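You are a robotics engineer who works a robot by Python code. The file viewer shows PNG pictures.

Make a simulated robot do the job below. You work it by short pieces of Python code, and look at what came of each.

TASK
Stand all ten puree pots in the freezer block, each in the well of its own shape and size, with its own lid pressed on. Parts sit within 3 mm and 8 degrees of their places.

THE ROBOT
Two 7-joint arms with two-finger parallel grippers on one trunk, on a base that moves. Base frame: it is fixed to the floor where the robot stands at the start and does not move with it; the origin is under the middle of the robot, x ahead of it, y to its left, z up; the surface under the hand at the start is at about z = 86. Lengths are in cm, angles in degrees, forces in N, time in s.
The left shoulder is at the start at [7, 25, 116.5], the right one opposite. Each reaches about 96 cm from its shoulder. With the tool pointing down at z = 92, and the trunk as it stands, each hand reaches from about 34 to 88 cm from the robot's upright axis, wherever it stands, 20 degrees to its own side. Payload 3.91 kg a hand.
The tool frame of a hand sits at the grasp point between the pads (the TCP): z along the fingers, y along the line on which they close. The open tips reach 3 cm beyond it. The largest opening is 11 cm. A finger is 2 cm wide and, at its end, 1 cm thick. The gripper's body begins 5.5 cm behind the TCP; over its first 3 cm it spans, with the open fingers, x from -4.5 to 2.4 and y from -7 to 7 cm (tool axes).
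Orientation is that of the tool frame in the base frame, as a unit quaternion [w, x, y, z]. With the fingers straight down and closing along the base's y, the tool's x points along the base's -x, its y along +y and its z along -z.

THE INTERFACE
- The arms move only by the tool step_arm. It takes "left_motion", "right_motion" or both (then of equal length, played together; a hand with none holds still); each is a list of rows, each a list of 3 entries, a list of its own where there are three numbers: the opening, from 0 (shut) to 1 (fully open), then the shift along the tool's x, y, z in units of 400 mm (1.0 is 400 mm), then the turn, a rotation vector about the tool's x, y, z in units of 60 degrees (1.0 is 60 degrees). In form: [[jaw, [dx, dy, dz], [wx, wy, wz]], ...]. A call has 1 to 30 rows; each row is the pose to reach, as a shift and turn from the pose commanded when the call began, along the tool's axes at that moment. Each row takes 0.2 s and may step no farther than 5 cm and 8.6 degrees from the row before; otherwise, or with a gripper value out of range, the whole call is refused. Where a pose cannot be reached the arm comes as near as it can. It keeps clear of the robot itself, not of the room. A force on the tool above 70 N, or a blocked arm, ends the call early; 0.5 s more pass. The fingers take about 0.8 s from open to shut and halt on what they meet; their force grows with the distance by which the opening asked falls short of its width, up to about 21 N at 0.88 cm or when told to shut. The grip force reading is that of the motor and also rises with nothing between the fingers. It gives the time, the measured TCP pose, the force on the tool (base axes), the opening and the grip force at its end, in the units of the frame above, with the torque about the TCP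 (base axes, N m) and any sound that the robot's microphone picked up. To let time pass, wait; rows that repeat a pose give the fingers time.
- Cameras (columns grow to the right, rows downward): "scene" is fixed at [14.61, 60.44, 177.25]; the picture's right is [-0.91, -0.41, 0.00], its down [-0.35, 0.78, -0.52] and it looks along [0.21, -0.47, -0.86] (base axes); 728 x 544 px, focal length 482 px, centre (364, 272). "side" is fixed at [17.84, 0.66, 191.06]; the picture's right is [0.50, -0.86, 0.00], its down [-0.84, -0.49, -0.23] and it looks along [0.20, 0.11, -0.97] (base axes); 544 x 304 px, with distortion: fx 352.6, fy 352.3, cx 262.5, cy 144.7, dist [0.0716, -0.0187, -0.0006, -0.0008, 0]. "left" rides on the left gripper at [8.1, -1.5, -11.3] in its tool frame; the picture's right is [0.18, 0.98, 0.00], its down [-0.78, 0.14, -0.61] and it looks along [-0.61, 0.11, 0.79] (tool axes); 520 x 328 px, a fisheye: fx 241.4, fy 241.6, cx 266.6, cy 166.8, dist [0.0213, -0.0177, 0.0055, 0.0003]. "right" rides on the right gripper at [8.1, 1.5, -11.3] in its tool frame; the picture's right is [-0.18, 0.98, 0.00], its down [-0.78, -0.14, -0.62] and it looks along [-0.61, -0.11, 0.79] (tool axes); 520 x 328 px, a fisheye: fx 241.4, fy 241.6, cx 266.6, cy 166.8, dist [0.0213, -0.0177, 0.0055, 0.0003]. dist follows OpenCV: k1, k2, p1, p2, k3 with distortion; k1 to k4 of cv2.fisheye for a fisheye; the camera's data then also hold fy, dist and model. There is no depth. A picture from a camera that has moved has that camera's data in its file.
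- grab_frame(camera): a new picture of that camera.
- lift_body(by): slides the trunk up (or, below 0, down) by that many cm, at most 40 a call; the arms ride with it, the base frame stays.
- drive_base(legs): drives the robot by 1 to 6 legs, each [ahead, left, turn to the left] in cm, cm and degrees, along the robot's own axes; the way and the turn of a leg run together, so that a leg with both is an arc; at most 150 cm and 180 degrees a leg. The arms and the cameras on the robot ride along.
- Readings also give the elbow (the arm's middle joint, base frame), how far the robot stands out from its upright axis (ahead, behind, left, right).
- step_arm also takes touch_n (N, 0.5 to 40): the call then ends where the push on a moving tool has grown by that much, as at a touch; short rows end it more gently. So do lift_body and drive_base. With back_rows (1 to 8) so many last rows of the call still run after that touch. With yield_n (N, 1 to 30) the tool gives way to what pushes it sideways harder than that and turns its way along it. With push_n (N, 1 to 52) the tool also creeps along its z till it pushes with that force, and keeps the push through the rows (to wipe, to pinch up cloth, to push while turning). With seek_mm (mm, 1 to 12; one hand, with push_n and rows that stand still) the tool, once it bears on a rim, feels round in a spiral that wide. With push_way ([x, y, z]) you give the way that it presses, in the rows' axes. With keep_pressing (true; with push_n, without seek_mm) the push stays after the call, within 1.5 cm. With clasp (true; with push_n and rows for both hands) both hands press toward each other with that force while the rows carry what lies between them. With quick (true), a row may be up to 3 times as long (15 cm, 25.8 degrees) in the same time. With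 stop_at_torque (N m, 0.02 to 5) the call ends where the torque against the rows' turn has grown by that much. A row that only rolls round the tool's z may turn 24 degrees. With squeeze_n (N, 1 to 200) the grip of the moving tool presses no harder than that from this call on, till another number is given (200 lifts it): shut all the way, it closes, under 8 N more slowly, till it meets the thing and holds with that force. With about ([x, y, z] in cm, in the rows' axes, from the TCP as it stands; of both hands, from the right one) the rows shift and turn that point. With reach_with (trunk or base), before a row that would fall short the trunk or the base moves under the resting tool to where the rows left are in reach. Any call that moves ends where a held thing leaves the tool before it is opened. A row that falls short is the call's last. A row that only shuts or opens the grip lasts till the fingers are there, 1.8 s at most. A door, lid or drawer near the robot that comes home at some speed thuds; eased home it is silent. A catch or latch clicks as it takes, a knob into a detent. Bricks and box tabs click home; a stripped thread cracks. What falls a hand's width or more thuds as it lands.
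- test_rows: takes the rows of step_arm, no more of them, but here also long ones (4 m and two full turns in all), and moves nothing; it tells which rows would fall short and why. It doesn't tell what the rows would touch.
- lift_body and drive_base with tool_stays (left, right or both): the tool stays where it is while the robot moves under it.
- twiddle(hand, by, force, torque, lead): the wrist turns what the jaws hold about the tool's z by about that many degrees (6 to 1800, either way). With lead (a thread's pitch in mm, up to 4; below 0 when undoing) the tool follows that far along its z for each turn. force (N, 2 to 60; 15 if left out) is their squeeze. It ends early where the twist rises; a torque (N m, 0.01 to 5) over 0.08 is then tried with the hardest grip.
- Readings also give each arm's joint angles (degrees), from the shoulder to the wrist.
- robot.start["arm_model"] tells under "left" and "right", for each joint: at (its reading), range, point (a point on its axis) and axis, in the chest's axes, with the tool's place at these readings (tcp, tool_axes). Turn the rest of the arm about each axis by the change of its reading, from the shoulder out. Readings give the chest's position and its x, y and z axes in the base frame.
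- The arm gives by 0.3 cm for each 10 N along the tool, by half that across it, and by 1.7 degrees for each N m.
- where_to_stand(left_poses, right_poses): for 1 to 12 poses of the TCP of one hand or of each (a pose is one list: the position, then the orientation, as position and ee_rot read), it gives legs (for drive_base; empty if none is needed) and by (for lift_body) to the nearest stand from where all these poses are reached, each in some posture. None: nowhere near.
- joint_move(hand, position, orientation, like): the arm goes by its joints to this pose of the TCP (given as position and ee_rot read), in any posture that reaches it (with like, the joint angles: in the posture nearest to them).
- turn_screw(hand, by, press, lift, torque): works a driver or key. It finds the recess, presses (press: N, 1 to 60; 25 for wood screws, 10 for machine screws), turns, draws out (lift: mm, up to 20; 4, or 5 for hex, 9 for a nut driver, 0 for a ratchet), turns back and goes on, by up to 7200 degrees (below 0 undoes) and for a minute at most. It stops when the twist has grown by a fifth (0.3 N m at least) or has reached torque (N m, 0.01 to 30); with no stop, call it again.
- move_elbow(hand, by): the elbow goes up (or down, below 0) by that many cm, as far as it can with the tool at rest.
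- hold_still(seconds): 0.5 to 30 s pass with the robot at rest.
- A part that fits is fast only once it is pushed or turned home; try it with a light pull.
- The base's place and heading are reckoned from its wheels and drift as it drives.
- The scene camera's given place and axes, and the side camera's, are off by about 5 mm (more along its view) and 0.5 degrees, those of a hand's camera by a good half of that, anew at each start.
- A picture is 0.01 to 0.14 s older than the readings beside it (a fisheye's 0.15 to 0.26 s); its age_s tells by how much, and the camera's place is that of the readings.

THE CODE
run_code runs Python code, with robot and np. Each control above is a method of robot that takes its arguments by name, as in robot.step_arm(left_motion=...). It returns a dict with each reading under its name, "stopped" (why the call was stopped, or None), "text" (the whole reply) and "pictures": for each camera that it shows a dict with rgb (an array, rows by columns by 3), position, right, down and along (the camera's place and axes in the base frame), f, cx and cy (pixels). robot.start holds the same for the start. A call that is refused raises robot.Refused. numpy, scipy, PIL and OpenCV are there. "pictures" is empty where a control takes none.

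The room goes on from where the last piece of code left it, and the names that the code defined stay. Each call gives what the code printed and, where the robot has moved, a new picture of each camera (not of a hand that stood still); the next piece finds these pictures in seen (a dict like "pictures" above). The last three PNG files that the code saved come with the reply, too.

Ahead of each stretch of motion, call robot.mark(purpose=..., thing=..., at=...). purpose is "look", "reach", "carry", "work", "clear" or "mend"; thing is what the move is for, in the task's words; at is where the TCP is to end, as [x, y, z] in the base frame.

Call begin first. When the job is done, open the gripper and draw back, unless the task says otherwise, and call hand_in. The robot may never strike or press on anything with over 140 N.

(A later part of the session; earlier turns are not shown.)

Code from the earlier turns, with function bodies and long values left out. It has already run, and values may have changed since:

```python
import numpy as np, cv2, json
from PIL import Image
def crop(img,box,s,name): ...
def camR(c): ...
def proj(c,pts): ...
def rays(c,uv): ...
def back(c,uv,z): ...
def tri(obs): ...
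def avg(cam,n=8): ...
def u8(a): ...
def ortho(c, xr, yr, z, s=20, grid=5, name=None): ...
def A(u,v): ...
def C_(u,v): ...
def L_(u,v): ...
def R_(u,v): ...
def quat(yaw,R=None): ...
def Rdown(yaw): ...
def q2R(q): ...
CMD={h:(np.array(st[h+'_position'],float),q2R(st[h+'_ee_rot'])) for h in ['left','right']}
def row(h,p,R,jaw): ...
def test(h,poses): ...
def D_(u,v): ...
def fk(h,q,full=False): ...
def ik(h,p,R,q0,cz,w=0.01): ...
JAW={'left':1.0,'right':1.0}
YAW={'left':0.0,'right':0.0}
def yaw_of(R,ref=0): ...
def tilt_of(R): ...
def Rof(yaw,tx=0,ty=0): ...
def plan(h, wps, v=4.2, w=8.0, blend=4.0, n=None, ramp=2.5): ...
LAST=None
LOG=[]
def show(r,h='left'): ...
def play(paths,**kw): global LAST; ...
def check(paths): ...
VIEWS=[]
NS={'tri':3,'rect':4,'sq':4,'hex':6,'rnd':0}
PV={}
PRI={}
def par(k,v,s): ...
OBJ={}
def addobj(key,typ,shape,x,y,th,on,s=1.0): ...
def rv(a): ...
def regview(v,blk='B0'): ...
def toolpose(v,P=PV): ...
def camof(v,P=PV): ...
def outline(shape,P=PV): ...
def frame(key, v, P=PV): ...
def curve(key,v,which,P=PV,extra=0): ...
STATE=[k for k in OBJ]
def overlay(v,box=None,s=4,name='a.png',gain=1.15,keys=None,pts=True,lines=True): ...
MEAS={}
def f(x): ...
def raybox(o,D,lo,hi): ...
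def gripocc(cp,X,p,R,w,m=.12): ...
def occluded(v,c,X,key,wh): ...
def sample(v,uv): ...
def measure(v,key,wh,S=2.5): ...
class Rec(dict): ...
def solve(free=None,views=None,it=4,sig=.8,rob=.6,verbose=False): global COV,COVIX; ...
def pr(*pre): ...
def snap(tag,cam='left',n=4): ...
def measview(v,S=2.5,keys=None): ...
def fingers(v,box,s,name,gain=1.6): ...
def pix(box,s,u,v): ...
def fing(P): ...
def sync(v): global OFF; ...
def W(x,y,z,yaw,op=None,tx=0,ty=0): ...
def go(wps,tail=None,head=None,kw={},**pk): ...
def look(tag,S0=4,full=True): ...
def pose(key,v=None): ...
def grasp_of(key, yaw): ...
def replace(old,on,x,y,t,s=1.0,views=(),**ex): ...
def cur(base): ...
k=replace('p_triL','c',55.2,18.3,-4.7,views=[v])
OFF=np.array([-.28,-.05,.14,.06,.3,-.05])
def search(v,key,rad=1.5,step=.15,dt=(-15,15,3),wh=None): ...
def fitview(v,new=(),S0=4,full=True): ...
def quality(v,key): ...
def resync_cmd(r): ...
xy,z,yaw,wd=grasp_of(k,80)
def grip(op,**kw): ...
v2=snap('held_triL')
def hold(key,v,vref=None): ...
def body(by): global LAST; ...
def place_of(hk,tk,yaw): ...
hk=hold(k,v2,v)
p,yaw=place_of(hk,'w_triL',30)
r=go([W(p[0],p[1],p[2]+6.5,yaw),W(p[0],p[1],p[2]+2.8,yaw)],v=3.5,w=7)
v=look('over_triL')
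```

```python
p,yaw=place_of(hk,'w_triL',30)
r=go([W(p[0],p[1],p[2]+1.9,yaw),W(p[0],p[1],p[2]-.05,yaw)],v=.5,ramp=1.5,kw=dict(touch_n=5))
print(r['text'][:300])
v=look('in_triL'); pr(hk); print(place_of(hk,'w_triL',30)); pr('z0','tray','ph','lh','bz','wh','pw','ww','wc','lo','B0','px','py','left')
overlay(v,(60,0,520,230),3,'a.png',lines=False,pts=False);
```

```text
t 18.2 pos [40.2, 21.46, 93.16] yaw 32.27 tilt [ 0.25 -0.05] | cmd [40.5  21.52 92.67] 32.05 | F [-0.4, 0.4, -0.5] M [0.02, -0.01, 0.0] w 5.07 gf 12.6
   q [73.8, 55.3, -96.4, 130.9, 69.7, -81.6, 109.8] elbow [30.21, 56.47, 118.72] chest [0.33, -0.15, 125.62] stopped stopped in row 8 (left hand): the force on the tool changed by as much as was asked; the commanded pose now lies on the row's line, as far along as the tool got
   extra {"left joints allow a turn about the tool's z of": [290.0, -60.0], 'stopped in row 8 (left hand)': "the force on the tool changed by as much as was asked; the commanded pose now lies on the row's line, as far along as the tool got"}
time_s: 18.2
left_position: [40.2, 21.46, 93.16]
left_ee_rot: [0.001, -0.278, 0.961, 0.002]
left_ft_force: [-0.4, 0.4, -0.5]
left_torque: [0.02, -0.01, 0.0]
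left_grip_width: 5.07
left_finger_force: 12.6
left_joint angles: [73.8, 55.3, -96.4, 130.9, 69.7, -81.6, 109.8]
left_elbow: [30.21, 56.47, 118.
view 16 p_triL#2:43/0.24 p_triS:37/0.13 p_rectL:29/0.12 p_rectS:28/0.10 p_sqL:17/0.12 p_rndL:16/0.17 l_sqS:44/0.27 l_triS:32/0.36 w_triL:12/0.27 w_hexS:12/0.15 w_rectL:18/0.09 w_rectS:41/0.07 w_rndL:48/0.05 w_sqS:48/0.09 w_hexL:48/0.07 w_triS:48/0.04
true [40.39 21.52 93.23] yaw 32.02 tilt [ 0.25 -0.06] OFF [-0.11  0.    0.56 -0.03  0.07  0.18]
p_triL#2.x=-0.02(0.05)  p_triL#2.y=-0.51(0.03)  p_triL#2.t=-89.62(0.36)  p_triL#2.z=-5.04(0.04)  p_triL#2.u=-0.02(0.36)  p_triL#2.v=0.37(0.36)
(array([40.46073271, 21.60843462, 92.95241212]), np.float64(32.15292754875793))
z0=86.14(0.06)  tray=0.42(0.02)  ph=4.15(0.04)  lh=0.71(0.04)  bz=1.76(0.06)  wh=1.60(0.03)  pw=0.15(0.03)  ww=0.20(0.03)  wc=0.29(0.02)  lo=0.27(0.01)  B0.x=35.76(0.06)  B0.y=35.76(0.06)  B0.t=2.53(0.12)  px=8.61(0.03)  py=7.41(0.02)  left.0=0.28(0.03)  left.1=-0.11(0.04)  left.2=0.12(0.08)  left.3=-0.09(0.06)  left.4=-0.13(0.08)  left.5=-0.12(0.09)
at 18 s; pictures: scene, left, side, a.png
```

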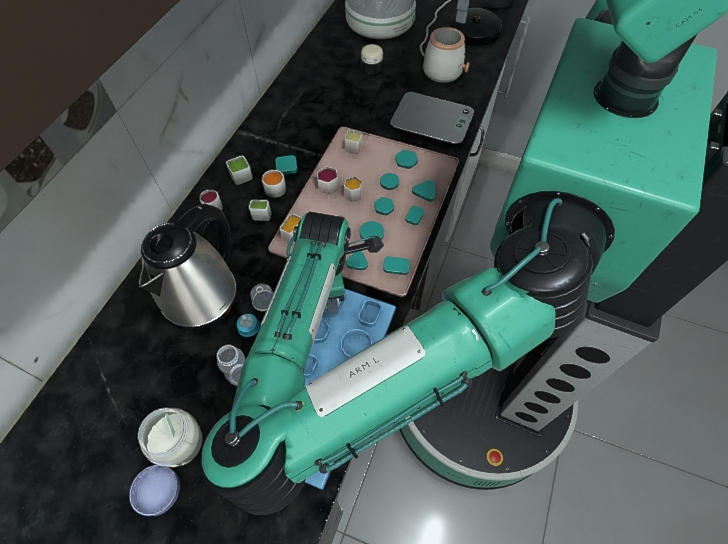

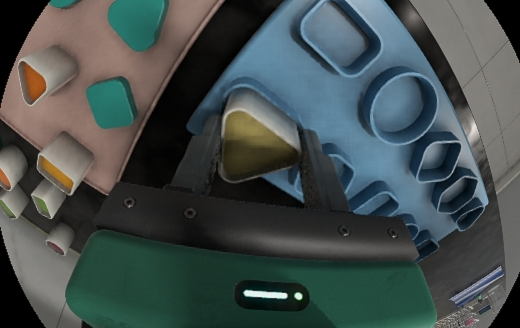

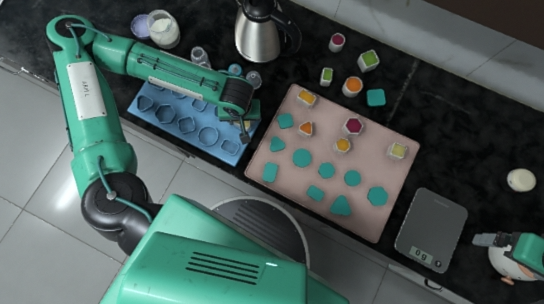

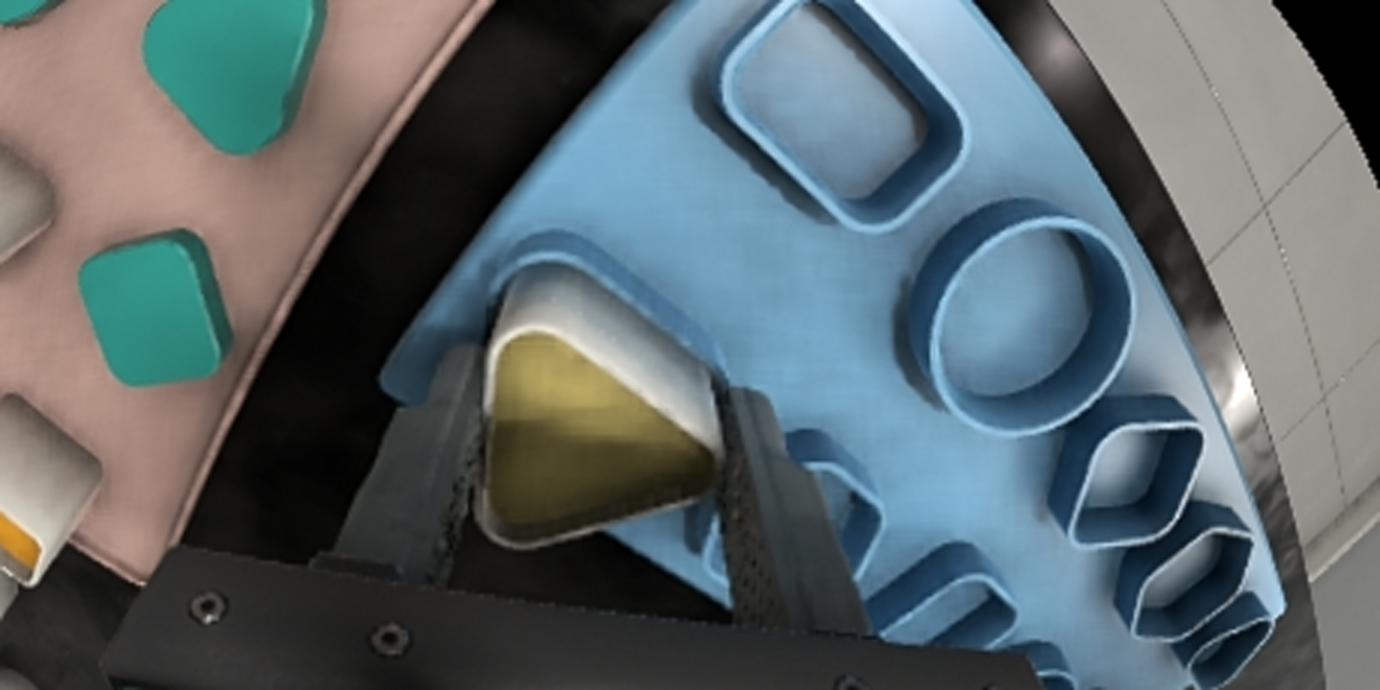

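```python
def cyl(x,y,prof):
    t=np.linspace(0,2*np.pi,24,endpoint=False); prof=np.array(prof,float); out=[]
    for z in np.linspace(prof[0,0],prof[-1,0],int((prof[-1,0]-prof[0,0])/1.2)+2):
        r=np.interp(z,*prof.T); out.append(np.c_[x+r*np.cos(t),y+r*np.sin(t),np.full(24,z)])
    return np.vstack(out)
cS,cD,cL,cR,cS6=[camof(VIEWS[i]) for i in(0,1,2,3,6)]
print('bottle',tri([(cD,D_(270,212)),(cL,L_(992,187))])[0],'handle',tri([(cD,D_(640,90)),(cR,L_(1447,542)),(cS6,pix((180,180),4,80,108))]))
print('wall',back(cD,[D_(820,78)],86.1))
hp=np.array([[67.8,27,105.5],[67.8,21.8,103.5],[68,19,100],[68,18.3,95],[68,19.5,90]])
hp=np.vstack([np.linspace(hp[i],hp[i+1],5) for i in range(4)])
g=np.stack(np.meshgrid(np.arange(-40,70,2.),np.arange(88,146,2.)),-1).reshape(-1,2)
OBS={'kettle':cyl(67.6,31.5,[[86,8.2],[94,7.8],[104,5.2],[108,3.5]]),'handle':np.vstack([hp+d for d in[[1.4,0,0],[-1.4,0,0],[0,-1.3,0],[0,0,1.3]]]),
 'bottle':cyl(50.2,40.9,[[86,2.4],[96.5,2.4],[97.5,1.9],[99.2,1.9]]),'jar':cyl(53.2,57,[[86,5.2],[96,5]]),'cap':cyl(54.3,25.7,[[86,2.4],[91,2]]),'teat':cyl(53.9,32.3,[[86,2.4],[88.5,2.2],[91.5,.5]]),
 'wall':np.c_[87.2-.045*g[:,0],g],'cab':np.c_[np.full(56,55.),np.arange(-40,72,2.),np.full(56,145.)]}
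def boxd(Q,lo,hi): return np.linalg.norm(np.maximum(0,np.maximum(np.array(lo)-Q,Q-np.array(hi))),axis=1)
def segd(X,a,b):
    t=np.clip((X-a)@(b-a)/((b-a)@(b-a)),0,1); return np.linalg.norm(X-a-t[:,None]*(b-a),axis=1)
def clearance(path,ignore=(),top=5):
    obs=dict(OBS); held=[k for k in STATE if OBJ[k]['on']=='hand']
    for k in STATE:
        if k not in held and k not in ignore: obs[k]=curve(k,VIEWS[-1],'top')[0]
    names=np.concatenate([[k]*len(x) for k,x in obs.items()]); X=np.vstack(list(obs.values())); best={}
    q=np.array(LAST['left_joint angles']); cz=LAST['chest position'][2]
    for n,a in enumerate(np.vstack([np.linspace(path[i],path[i+1],3)[1:] for i in range(len(path)-1)])):
        p=a[:3]+OFF[:3]; R=Rof(a[3],a[5],a[6]); Q=(X-p)@R; w=a[4]*11 if not held else LAST['left_grip_width']; Qa=Q.copy(); Qa[:,1]=np.abs(Qa[:,1])
        ds={'finger':np.minimum(boxd(Qa,[-1,w/2,-6],[1,w/2+1,3]),boxd(Qa,[-1.2,w/2,-6],[1.2,w/2+1.6,.5])),'body':boxd(Q,[-4.7,-7,-13],[2.6,7,-5.5]),'cam':boxd(Q,[5.5,-3.8,-15],[11.5,.8,-9.8])}
        for k in held:
            s=OBJ[k]['shape']; C,N=outline(s); rad=np.linalg.norm(C,axis=1).max()+(PV['lo'] if OBJ[k]['typ']=='lid' else 0)
            ds['held']=np.hypot(np.maximum(0,np.hypot(Q[:,0]+PV[k+'.x'],Q[:,1]-PV[k+'.y'])-rad),np.maximum(0,Q[:,2]+PV[k+'.z']))
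        if n%2:
            q,e=ik('left',p,R,q,cz); J=fk('left',q,True)[2]+[.9,.1,cz-.6]
            ds['fore']=segd(X,J[3],J[5])-5.5; ds['upper']=segd(X,J[1],J[3])-7.5
        for part,d in ds.items():
            for i in np.argsort(d)[:60]:
                key=(part,str(names[i]))
                if d[i]<best.get(key,(99,))[0]: best[key]=(d[i],n//2+2)
    out=sorted(best.items(),key=lambda kv:kv[1][0])[:top]
    print('clear:',', '.join('%s-%s %.1f@%d'%(*k,*d) for k,d in out),'| end q',q.round(0),'elbow',J[3].round(0)); return out[0][1][0]
def release(hk,v,**kw):
    o,R,*_=frame(hk,v); s=OBJ[hk]['shape']; ow,Rw,*_=frame('w_'+s,v); d=rv([0,0,PV[v['blk']+'.t']]).T@(o-ow); M=Rw.T@R; t=np.degrees(np.arctan2(M[1,0],M[0,0]))
    per={'tri':120,'rect':180,'sq':90,'hex':60,'rnd':1e-6}[s[:-1]]; t=(t+per/2)%per-per/2
    print('released at',d.round(2),'%.1f deg from the well'%t)
    if OBJ[hk]['typ']=='pot': return replace(hk,'b',d[0],d[1],t,s=.15)
    return replace(hk,'pot',d[0],d[1],t,s=.15,z=(d[2],.15),u=(0,1),v=(0,1))
xy,z,yaw,wd=grasp_of('p_rndS',0); print(xy,z,yaw,wd)
kp=release(hk,v)
p=toolpose(v)[0]
wps=[W(p[0],p[1],99,32),W(58,9.5,100,10,6.2),W(xy[0],xy[1],99,0),W(*xy,z+8.7,0)]
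JAW['left']=6.4/11; pp=plan('left',wps); JAW['left']=0
clearance(pp); print(len(pp),check({'left':pp}))
im=u8(VIEWS[6]['rgb']*1.3).copy(); im=cv2.resize(im[180:460,120:320],None,fx=4,fy=4)
for k_ in['kettle','handle','jar']:
    for u in proj(cS6,OBS[k_]): cv2.circle(im,(int((u[0]-119.5)*4),int((u[1]-179.5)*4)),1,(255,0,0),-1)
im2=cv2.resize(u8(VIEWS[1]['rgb']*1.3)[0:140,180:320],None,fx=8,fy=8)
for k_ in['kettle','handle','bottle','cap','teat']:
    for u in proj(cD,OBS[k_]): cv2.circle(im2,(int((u[0]-179.5)*8),int((u[1]+.5)*8)),1,(255,0,0),-1)
Image.fromarray(np.hstack([im,im2])).save('a.png')
```

```text
bottle [50.71809792 42.11889476 95.70681503] handle (array([ 67.15088611,  21.06450147, 105.50511341]), [array([-0.26,  0.42]), array([-0.16,  1.48]), array([0.42, 0.61])])
wall [[86.71023882 13.36053284 86.1       ]]
[78.29969451  9.0081226 ] 86.14402266730876 0 4.222306256203137
released at [-0.07 -0.06  0.27] -0.1 deg from the well
clear: finger-p_triL#3 0.7@2, finger-p_rndS 1.8@15, finger-w_triL 2.6@2, finger-w_hexS 2.7@2, fore-wall 3.1@15 | end q [ 81.   7. -90.  41.  85. -82.  35.] elbow [ 47.  28. 119.]
15 every row is in reach
at 18 s; pictures: scene, side, a.png
```

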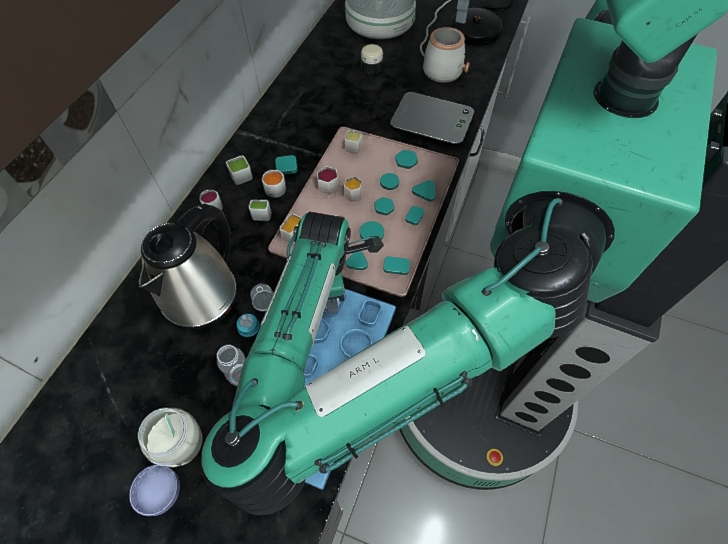

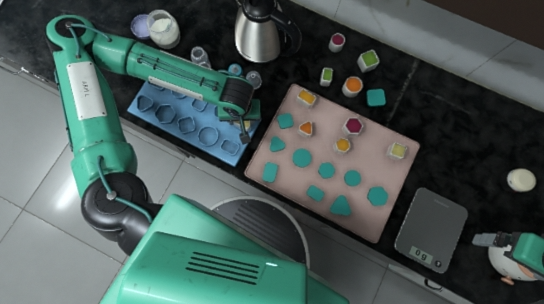

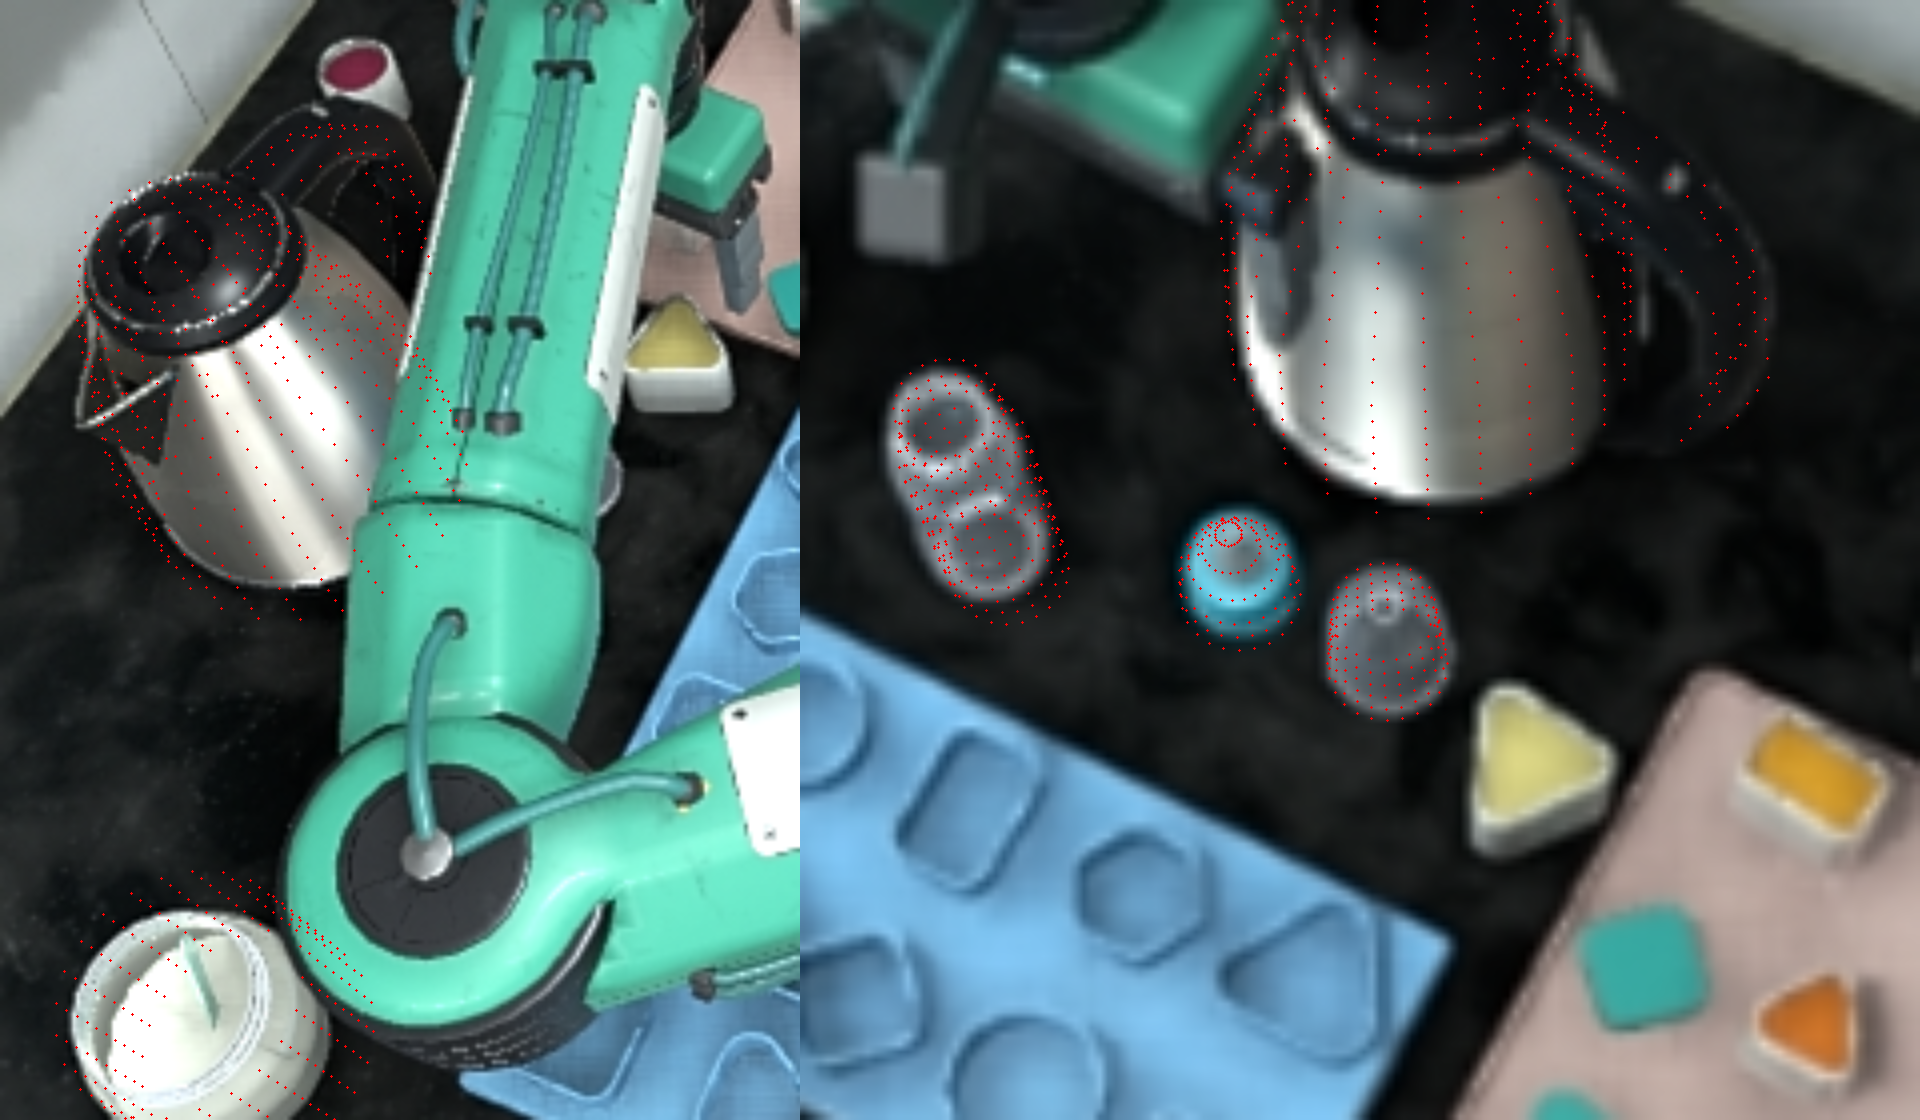

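```python
OBS['handle']=np.vstack([OBS['handle'],OBS['handle']+[-.6,0,1.3]]); OBS['jar']=cyl(53.3,58.3,[[86,5],[96,4.8]]); OBS['bottle']=cyl(50.5,41.4,[[86,2.3],[95.5,2.3],[96.5,1.9],[98.3,1.9]])
def safego(wps,ignore=(),need=.4,**k):
    pk={a:b for a,b in k.items() if a not in('kw','tail')}
    m=clearance(plan('left',wps,**pk),ignore)
    if m<need: raise RuntimeError('clearance')
    return go(wps,**k)
robot.mark(purpose='clear',thing='large triangular puree pot',at=[p[0],p[1],99])
grip(6.4)
robot.mark(purpose='reach',thing='small round puree pot',at=[*xy,z+5.15])
r=safego(wps)
k='p_rndS'; v=look('low_rndS'); print(quality(v,k),grasp_of(k,0))
overlay(v,(60,0,520,230),3,'a.png');
```

```text
t 18.8 pos [40.22, 21.5, 93.14] yaw 32.27 tilt [0.33 0.1 ] | cmd [40.5  21.52 92.67] 32.05 | F [0.7, -0.3, 0.5] M [0.01, 0.0, 0.01] w 6.43 gf 0.1
   q [73.8, 55.3, -96.4, 130.8, 69.8, -81.6, 109.7] elbow [30.21, 56.47, 118.72] chest [0.31, -0.15, 125.62] stopped None
   extra {'left_mean force': [0.03, 0.23, -0.22], 'right_mean force': [0.1, -0.12, 0.14], "left joints allow a turn about the tool's z of": [290.0, -60.0]}
clear: finger-p_triL#3 0.7@2, finger-p_rndS 1.8@15, finger-w_triL 2.6@2, finger-w_hexS 2.7@2, fore-wall 3.1@15 | end q [ 81.   7. -90.  41.  85. -82.  35.] elbow [ 47.  28. 119.]
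t 22.3 pos [78.27, 8.97, 95.05] yaw -0.11 tilt [-0.11 -0.11] | cmd [78.41  9.01 94.29] 0.03 | F [-0.3, 0.0, -0.3] M [0.03, 0.02, 0.0] w 6.14 gf 0.1
   q [80.9, 7.3, -89.4, 41.4, 84.4, -82.4, 34.4] elbow [46.49, 28.08, 119.09] chest [0.46, -0.17, 125.47] stopped None
   extra {"left joints allow a turn about the tool's z of": [200.0, -140.0]}
view 17 p_sqL:48/0.15 p_rndS:48/0.12 l_sqL:16/0.18
true [78.27  8.9  95.06] yaw -0.00 tilt [-0.19 -0.11] OFF [-0.13 -0.11  0.77 -0.03 -0.12  0.07]
(48, 0.11899736254575799) (array([78.35764713,  9.02311655]), np.float64(86.13906751238014), 0, np.float64(4.222471837666657))
at 22 s; pictures: scene, left, side, a.png
```

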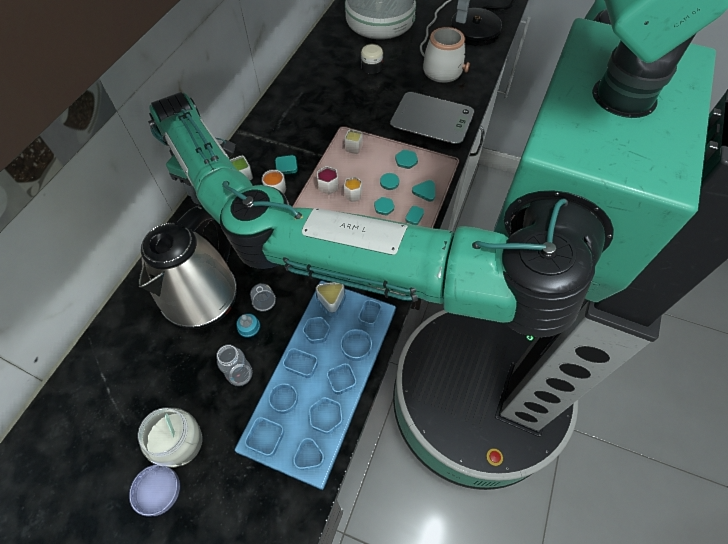

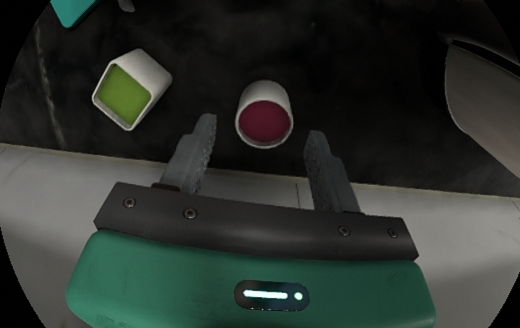

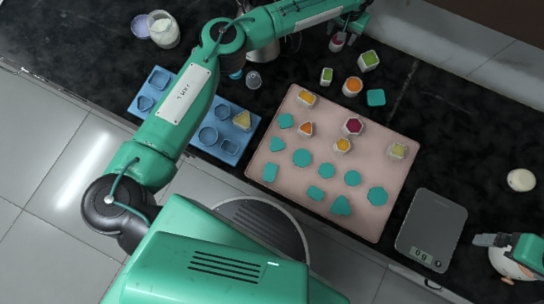

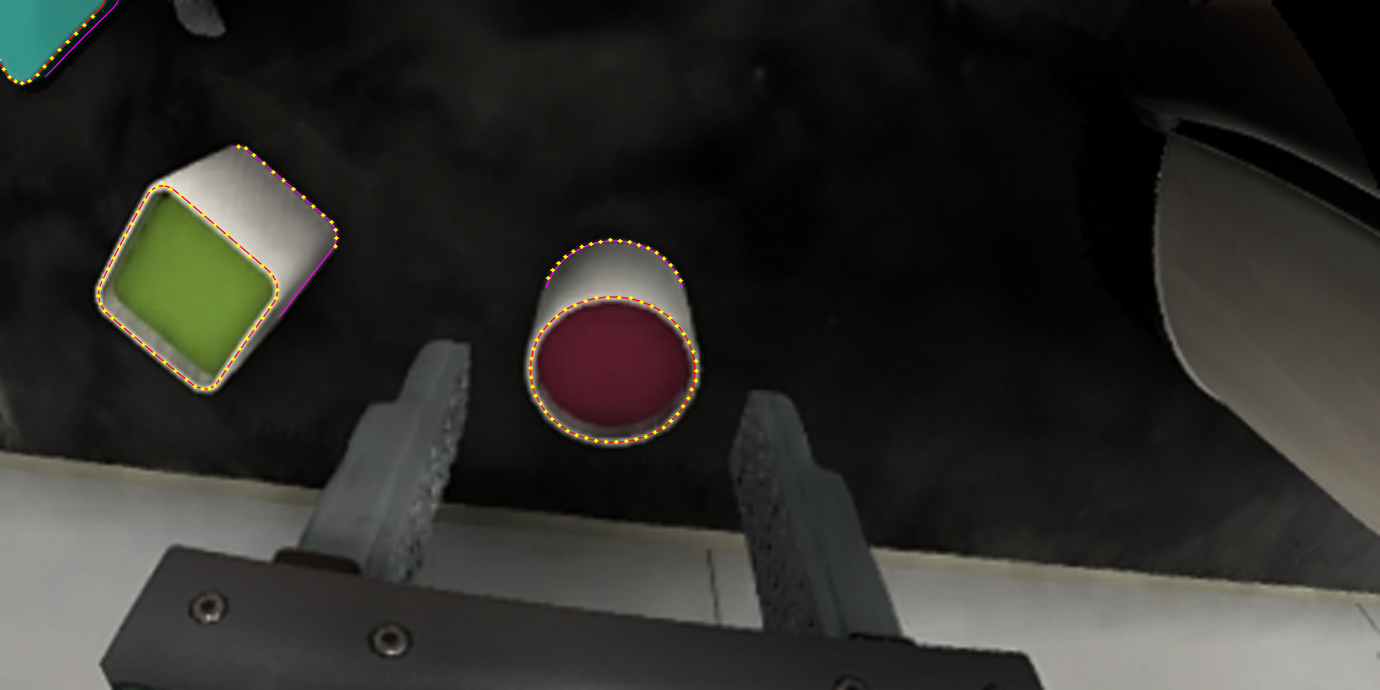

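```python
TH=dict(triL='large triangular',triS='small triangular',rectL='large oblong',rectS='small oblong',hexL='large hexagonal',hexS='small hexagonal',sqL='large square',sqS='small square',rndL='large round',rndS='small round')
vs=snap('block','scene',6); measview(vs,2); solve(it=2,rob=.5); sync(v)
def pick_pot(s):
    global v,hk
    k=cur('p_'+s); assert quality(v,k)[0]>=20,quality(v,k)
    xy,z,yaw,wd=grasp_of(k,YAW['left']); assert np.linalg.norm(xy-toolpose(v)[0][:2])<.8
    robot.mark(purpose='reach',thing=TH[s]+' puree pot',at=[*xy,z+5.15])
    r=go([W(*xy,z+7.5,yaw),W(*xy,z+5.15,yaw)],v=1.5,ramp=1,kw=dict(touch_n=6))
    v0=look('at_'+s,full=False); assert r['stopped'] is None and quality(v0,k)[0]>=15,quality(v0,k)
    r=grip(0,squeeze_n=15); print('width expected %.2f'%wd); assert abs(r['left_grip_width']-wd)<.35
    v=snap('held_'+s); hk=hold(k,v,v0); fitview(v,full=False); pr(hk)
def carry_pot(s,yaw,via,zc=100):
    global v
    p,yaw=place_of(hk,'w_'+s,yaw); p0=toolpose(v)[0]; y0=YAW['left']
    robot.mark(purpose='carry',thing=TH[s]+' puree pot',at=p.tolist())
    pts=np.array([p0[:2]]+list(via)+[p[:2]]); L=np.r_[0,np.cumsum(np.linalg.norm(np.diff(pts,axis=0),axis=1))]
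    safego([W(*q,zc,y0+(yaw-y0)*l/L[-1]) for q,l in zip(pts,L)]+[W(p[0],p[1],p[2]+2.8,yaw)],v=4,w=7.5,blend=3.5)
    v=look('over_'+s); pr(hk); print(place_of(hk,'w_'+s,yaw))
    overlay(v,(0,0,520,230),3,'a.png')
pick_pot('rndS')
carry_pot('rndS',0,[(58,9),(41,24)])
```

```text
true [78.27  8.9  95.06] yaw 0.00 tilt [-0.19 -0.11] OFF [-0.13 -0.11  0.77 -0.03 -0.12  0.07]
t 24.4 pos [78.37, 9.04, 91.27] yaw 0.00 tilt [-0.11 -0.11] | cmd [78.49  9.13 90.52] 0.06 | F [-0.6, 0.8, 0.3] M [0.02, 0.0, 0.02] w 6.14 gf 0.0
   q [77.8, 5.9, -89.3, 37.8, 82.9, -79.7, 32.5] elbow [46.34, 27.41, 116.88] chest [0.45, -0.17, 125.47] stopped None
   extra {"left joints allow a turn about the tool's z of": [200.0, -140.0]}
view 19 p_sqL:48/0.18 p_rndS:47/0.19 l_sqL:9/0.07
true [78.36  8.99 91.17] yaw 0.01 tilt [-0.1  -0.16] OFF [-0.13 -0.14  0.65 -0.04 -0.23 -0.09]
t 26.6 pos [78.27, 9.01, 91.2] yaw 0.11 tilt [0.23 0.11] | cmd [78.49  9.13 90.52] 0.06 | F [0.2, -0.8, 0.1] M [0.03, -0.01, 0.0] w 4.26 gf 12.6
   q [77.8, 5.8, -89.3, 37.7, 82.8, -80.1, 32.5] elbow [45.88, 27.11, 116.78] chest [0.46, -0.16, 125.47] stopped None
   extra {'left_mean force': [-0.03, 0.06, -0.05], 'right_mean force': [-0.02, -0.01, -0.04], "left joints allow a turn about the tool's z of": [200.0, -140.0]}
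width expected 4.22
view 20 p_sqL:48/0.11 p_rndS#1:40/0.11 l_sqL:7/0.15
true [78.36  9.04 91.17] yaw 0.09 tilt [0.21 0.07] OFF [-0.13 -0.1   0.65  0.03  0.08  0.14]
p_rndS#1.x=0.02(0.04)  p_rndS#1.y=-0.01(0.03)  p_rndS#1.t=-1.49(14.68)  p_rndS#1.z=-5.02(0.03)  p_rndS#1.u=0.02(0.43)  p_rndS#1.v=0.23(0.47)
clear: held-cab 0.0@9, held-w_rndS 1.3@21, held-w_sqL 2.8@21, held-p_triL#3 2.9@13, fore-wall 3.0@2 | end q [ 76.  88. -94. 126.  79. -76.  40.] elbow [ 11.  65. 124.]
Traceback (most recent call last):
  File "code23", line 22, in <module>
    carry_pot('rndS',0,[(58,9),(41,24)])
    ~~~~~~~~~^^^^^^^^^^^^^^^^^^^^^^^^^^^
  File "code23", line 18, in carry_pot
    safego([W(*q,zc,y0+(yaw-y0)*l/L[-1]) for q,l in zip(pts,L)]+[W(p[0],p[1],p[2]+2.8,yaw)],v=4,w=7.5,blend=3.5)
    ~~~~~~^^^^^^^^^^^^^^^^^^^^^^^^^^^^^^^^^^^^^^^^^^^^^^^^^^^^^^^^^^^^^^^^^^^^^^^^^^^^^^^^^^^^^^^^^^^^^^^^^^^^^^
  File "code22", line 6, in safego
    if m<need: raise RuntimeError('clearance')
               ^^^^^^^^^^^^^^^^^^^^^^^^^^^^^^^
RuntimeError: clearance
at 27 s; pictures: scene, left, side
```

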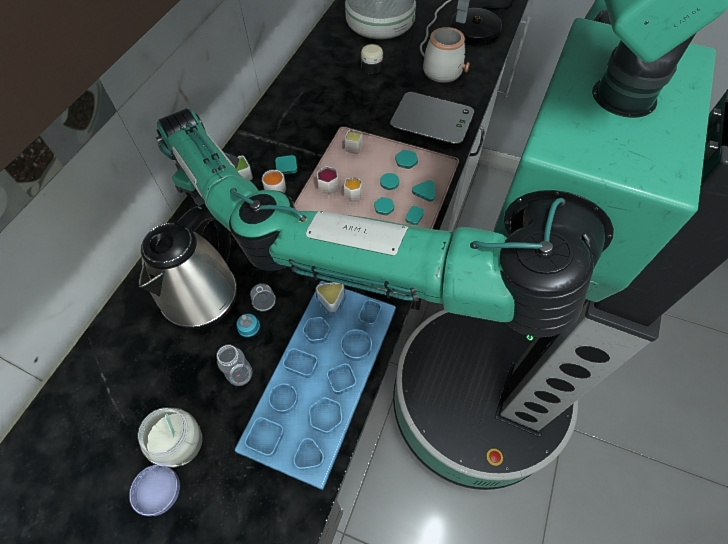

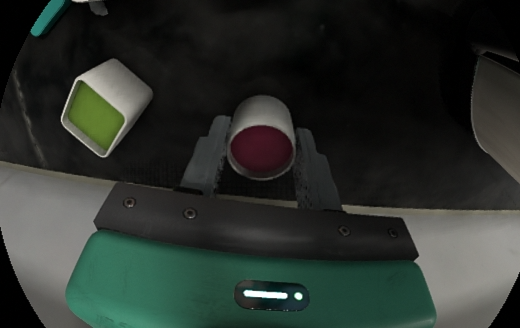

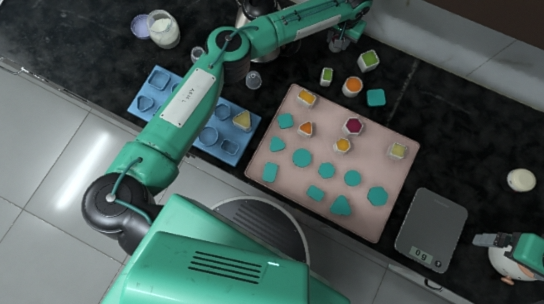

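```python
CAB=OBS.pop('cab')
carry_pot('rndS',0,[(58,9),(41,24)])
```

```text
clear: held-w_rndS 1.3@21, held-w_sqL 2.8@21, held-p_triL#3 2.9@13, fore-wall 3.0@2, finger-w_rndS 3.2@21 | end q [ 76.  88. -94. 126.  79. -76.  40.] elbow [ 11.  65. 124.]
t 31.9 pos [39.6, 43.37, 95.57] yaw 0.00 tilt [0.   0.11] | cmd [39.83 43.46 95.09] -0.03 | F [-0.4, 0.5, -0.8] M [-0.03, -0.02, 0.0] w 4.26 gf 13.2
   q [74.2, 87.2, -92.6, 125.5, 78.4, -75.5, 39.8] elbow [10.65, 65.17, 124.09] chest [0.25, -0.01, 125.44] stopped None
   extra {"left joints allow a turn about the tool's z of": [210.0, -130.0]}
view 21 p_triL#3:36/0.65 p_rectL:47/0.12 p_rectS:5/0.34 p_rndL:48/0.11 p_rndS#1:35/0.11 l_sqS:45/0.29 l_sqL:8/0.05 w_triL:29/0.09 w_hexS:48/0.06 w_rectL:48/0.07 w_rndS:20/0.11 w_sqL:40/0.14 w_rectS:5/0.18 w_rndL:25/0.09 w_sqS:22/0.05 w_hexL:24/0.09 w_triS:38/0.08
true [39.72 43.46 95.69] yaw 0.01 tilt [-0.1   0.06] OFF [-0.11  0.    0.6   0.04 -0.02  0.2 ]
p_rndS#1.x=-0.00(0.05)  p_rndS#1.y=-0.01(0.03)  p_rndS#1.t=1.03(11.15)  p_rndS#1.z=-5.02(0.04)  p_rndS#1.u=-0.05(0.38)  p_rndS#1.v=0.37(0.37)
(array([39.72076179, 43.30428194, 92.99099676]), 0)
at 32 s; pictures: scene, left, side, a.png
```

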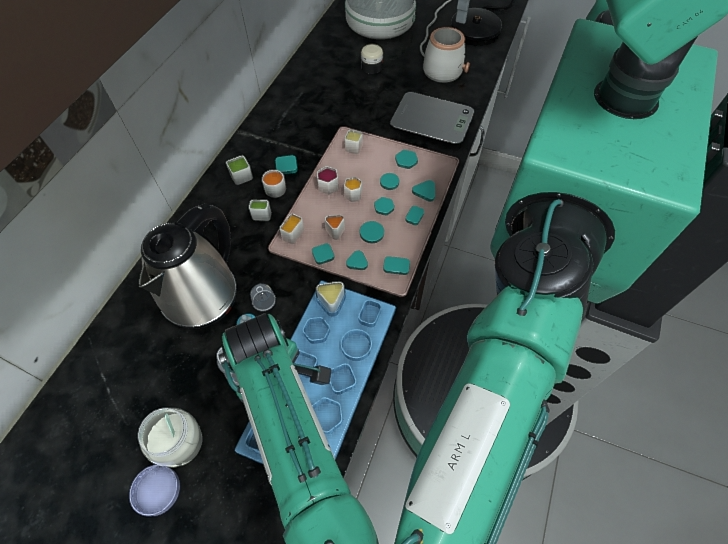

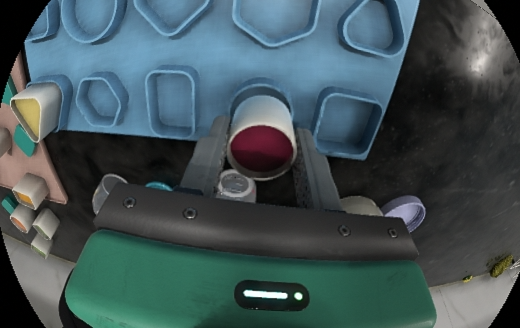

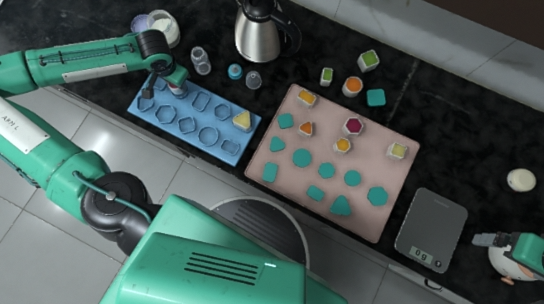

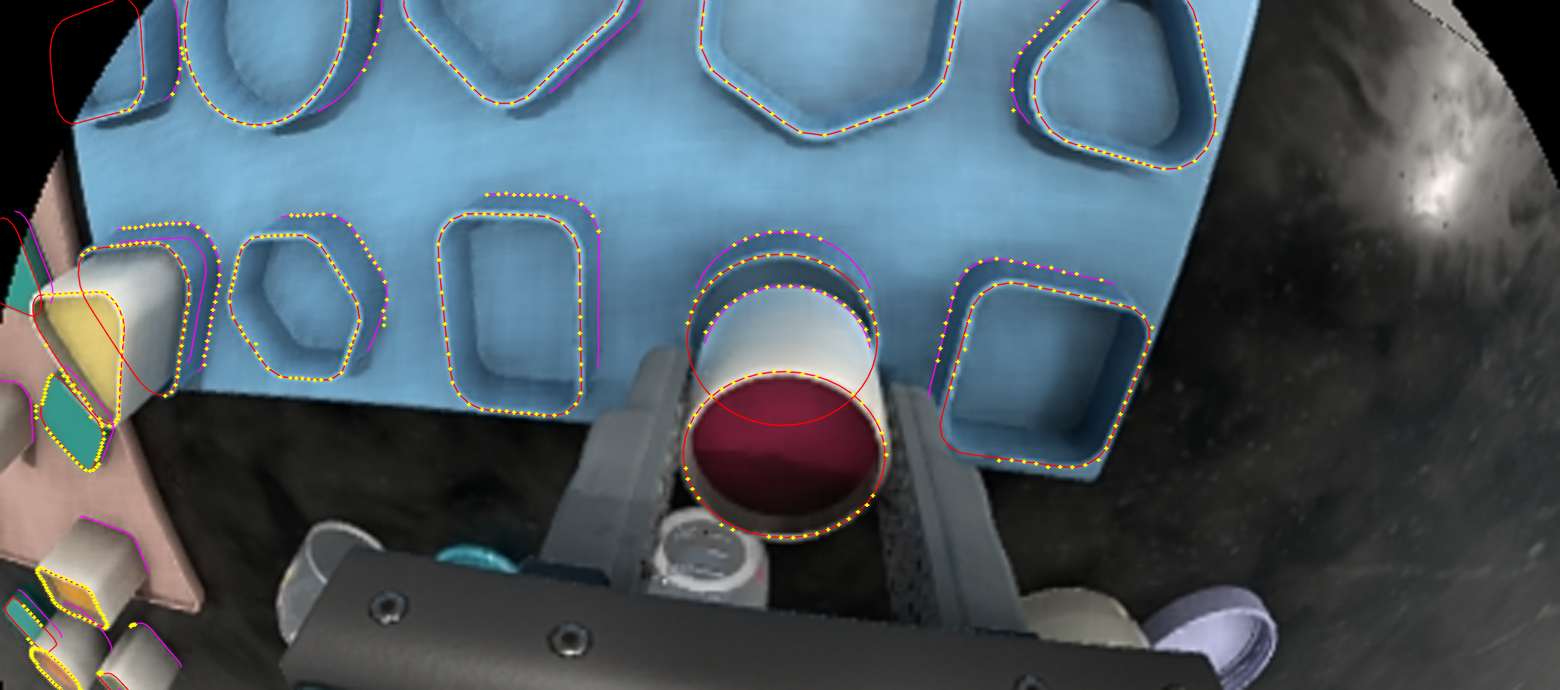

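```python
par('fz',.1,.2)
frame0=frame
def frame(key,v,P=PV):
    r=frame0(key,v,P); o=OBJ[key]
    if o['on']=='b' and o['typ']=='pot': return (r[0]+[0,0,P['fz']],)+r[1:]
    return r
fitview(v); pr('fz','bz','wh','ph','z0',cur('p_triL'))
def set_pot(s):
    global v
    p,yaw=place_of(hk,'w_'+s,YAW['left']); assert np.linalg.norm(p[:2]-toolpose(v)[0][:2])<.7 and quality(v,hk)[0]>=20
    r=go([W(p[0],p[1],p[2]+2.0,yaw),W(p[0],p[1],p[2]+PV['fz']-.12,yaw)],v=.5,ramp=1.5,kw=dict(touch_n=5))
    v=look('in_'+s,full=False); d=toolpose(v)[0]-place_of(hk,'w_'+s,yaw)[0]; print('off',d.round(2))
    assert d[2]<.45 and np.linalg.norm(d[:2])<.2
set_pot('rndS')
overlay(v,(0,0,520,230),3,'a.png');
```

```text
view 21 p_triL#3:42/0.11 p_rectL:46/0.12 p_rectS:6/0.31 p_rndL:48/0.11 p_rndS#1:37/0.17 l_sqS:39/0.21 l_sqL:8/0.07 w_triL:28/0.10 w_hexS:48/0.07 w_rectL:48/0.06 w_rndS:19/0.11 w_sqL:40/0.14 w_rectS:5/0.12 w_rndL:25/0.09 w_sqS:22/0.06 w_hexL:24/0.07 w_triS:38/0.06
true [39.72 43.47 95.69] yaw 0.01 tilt [-0.1   0.07] OFF [-0.11  0.01  0.6   0.04 -0.02  0.2 ]
z0=86.13(0.05)  ph=4.18(0.03)  bz=1.81(0.05)  wh=1.60(0.02)  p_triL#3.x=-0.06(0.04)  p_triL#3.y=-0.01(0.09)  p_triL#3.t=-0.11(0.96)  fz=0.23(0.08)
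t 33.6 pos [39.59, 43.33, 93.08] yaw 0.00 tilt [0.   0.23] | cmd [39.83 43.3  92.47] -0.07 | F [-0.4, 0.8, 0.3] M [0.01, 0.01, -0.04] w 4.26 gf 12.9
   q [71.6, 85.8, -94.0, 124.4, 75.7, -72.5, 40.9] elbow [11.73, 64.86, 123.84] chest [0.23, 0.0, 125.44] stopped None
   extra {"left joints allow a turn about the tool's z of": [210.0, -130.0]}
view 22 p_triL#3:29/0.18 p_rectL:36/0.14 p_rndL:22/0.14 p_rndS#1:41/0.10 l_sqS:20/0.30 w_triL:29/0.06 w_hexS:48/0.07 w_rectL:47/0.07 w_rndS:16/0.08 w_sqL:38/0.17 w_rndL:21/0.11 w_sqS:22/0.08 w_hexL:24/0.05 w_triS:40/0.10
true [39.8  43.26 93.32] yaw -0.03 tilt [-0.05  0.11] OFF [-0.03 -0.04  0.85  0.05 -0.07  0.31]
off [ 0.1  -0.04  0.36]
at 34 s; pictures: scene, left, side, a.png
```

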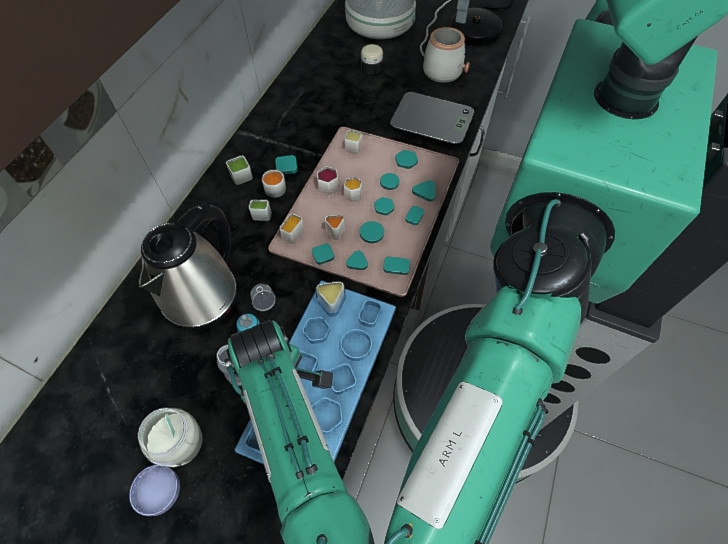

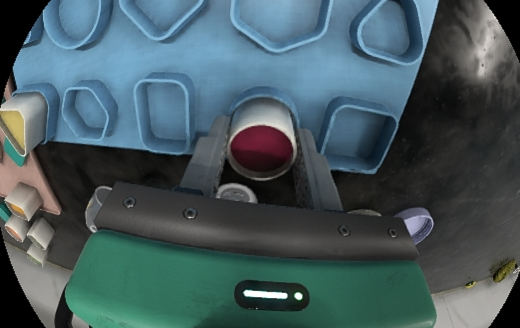

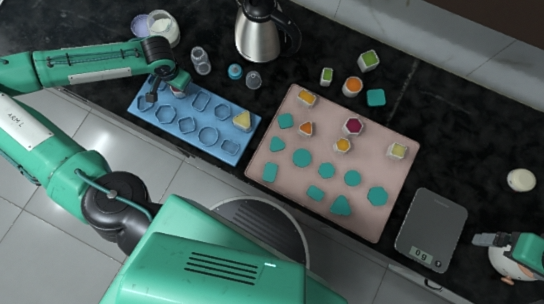

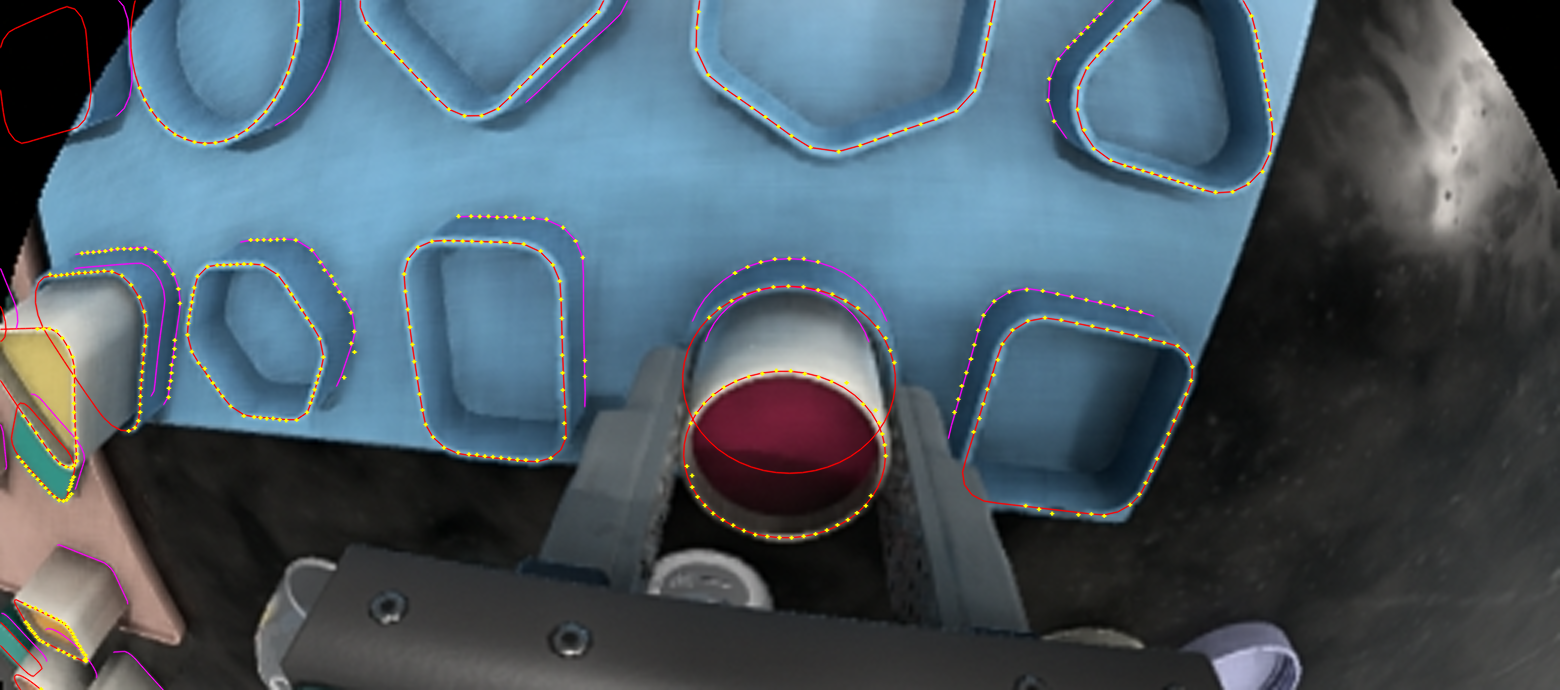

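```python
def draw(v,box,s,curves,name,gain=1.4):
    im=overlay(v,box,s,None,gain,pts=False,lines=False); c=camof(v)
    for X,col in curves:
        for u in (proj(c,X)-box[:2]+.5)*s-.5: cv2.circle(im,(int(round(u[0])),int(round(u[1]))),1,col,-1)
    Image.fromarray(im).save(name)
for vv,box,ks,nm in[(VIEWS[22],(220,0,430,190),['w_sqL','w_hexL','w_triS'],'a.png'),(VIEWS[13],(380,90,520,250),['w_triL','w_rndL','w_hexS'],'b.png'),(VIEWS[16],(230,0,420,200),['w_rectS','w_rndL','w_sqS'],'c.png')]:
    cs=[]
    for k_ in ks:
        X=curve(k_,vv,'ibot')[0]; cs+=[(X,(255,0,0)),(X+[0,0,.3],(255,255,0))]
    draw(vv,box,7,cs,nm)
```

```text
at 34 s; pictures: a.png, b.png, c.png
```

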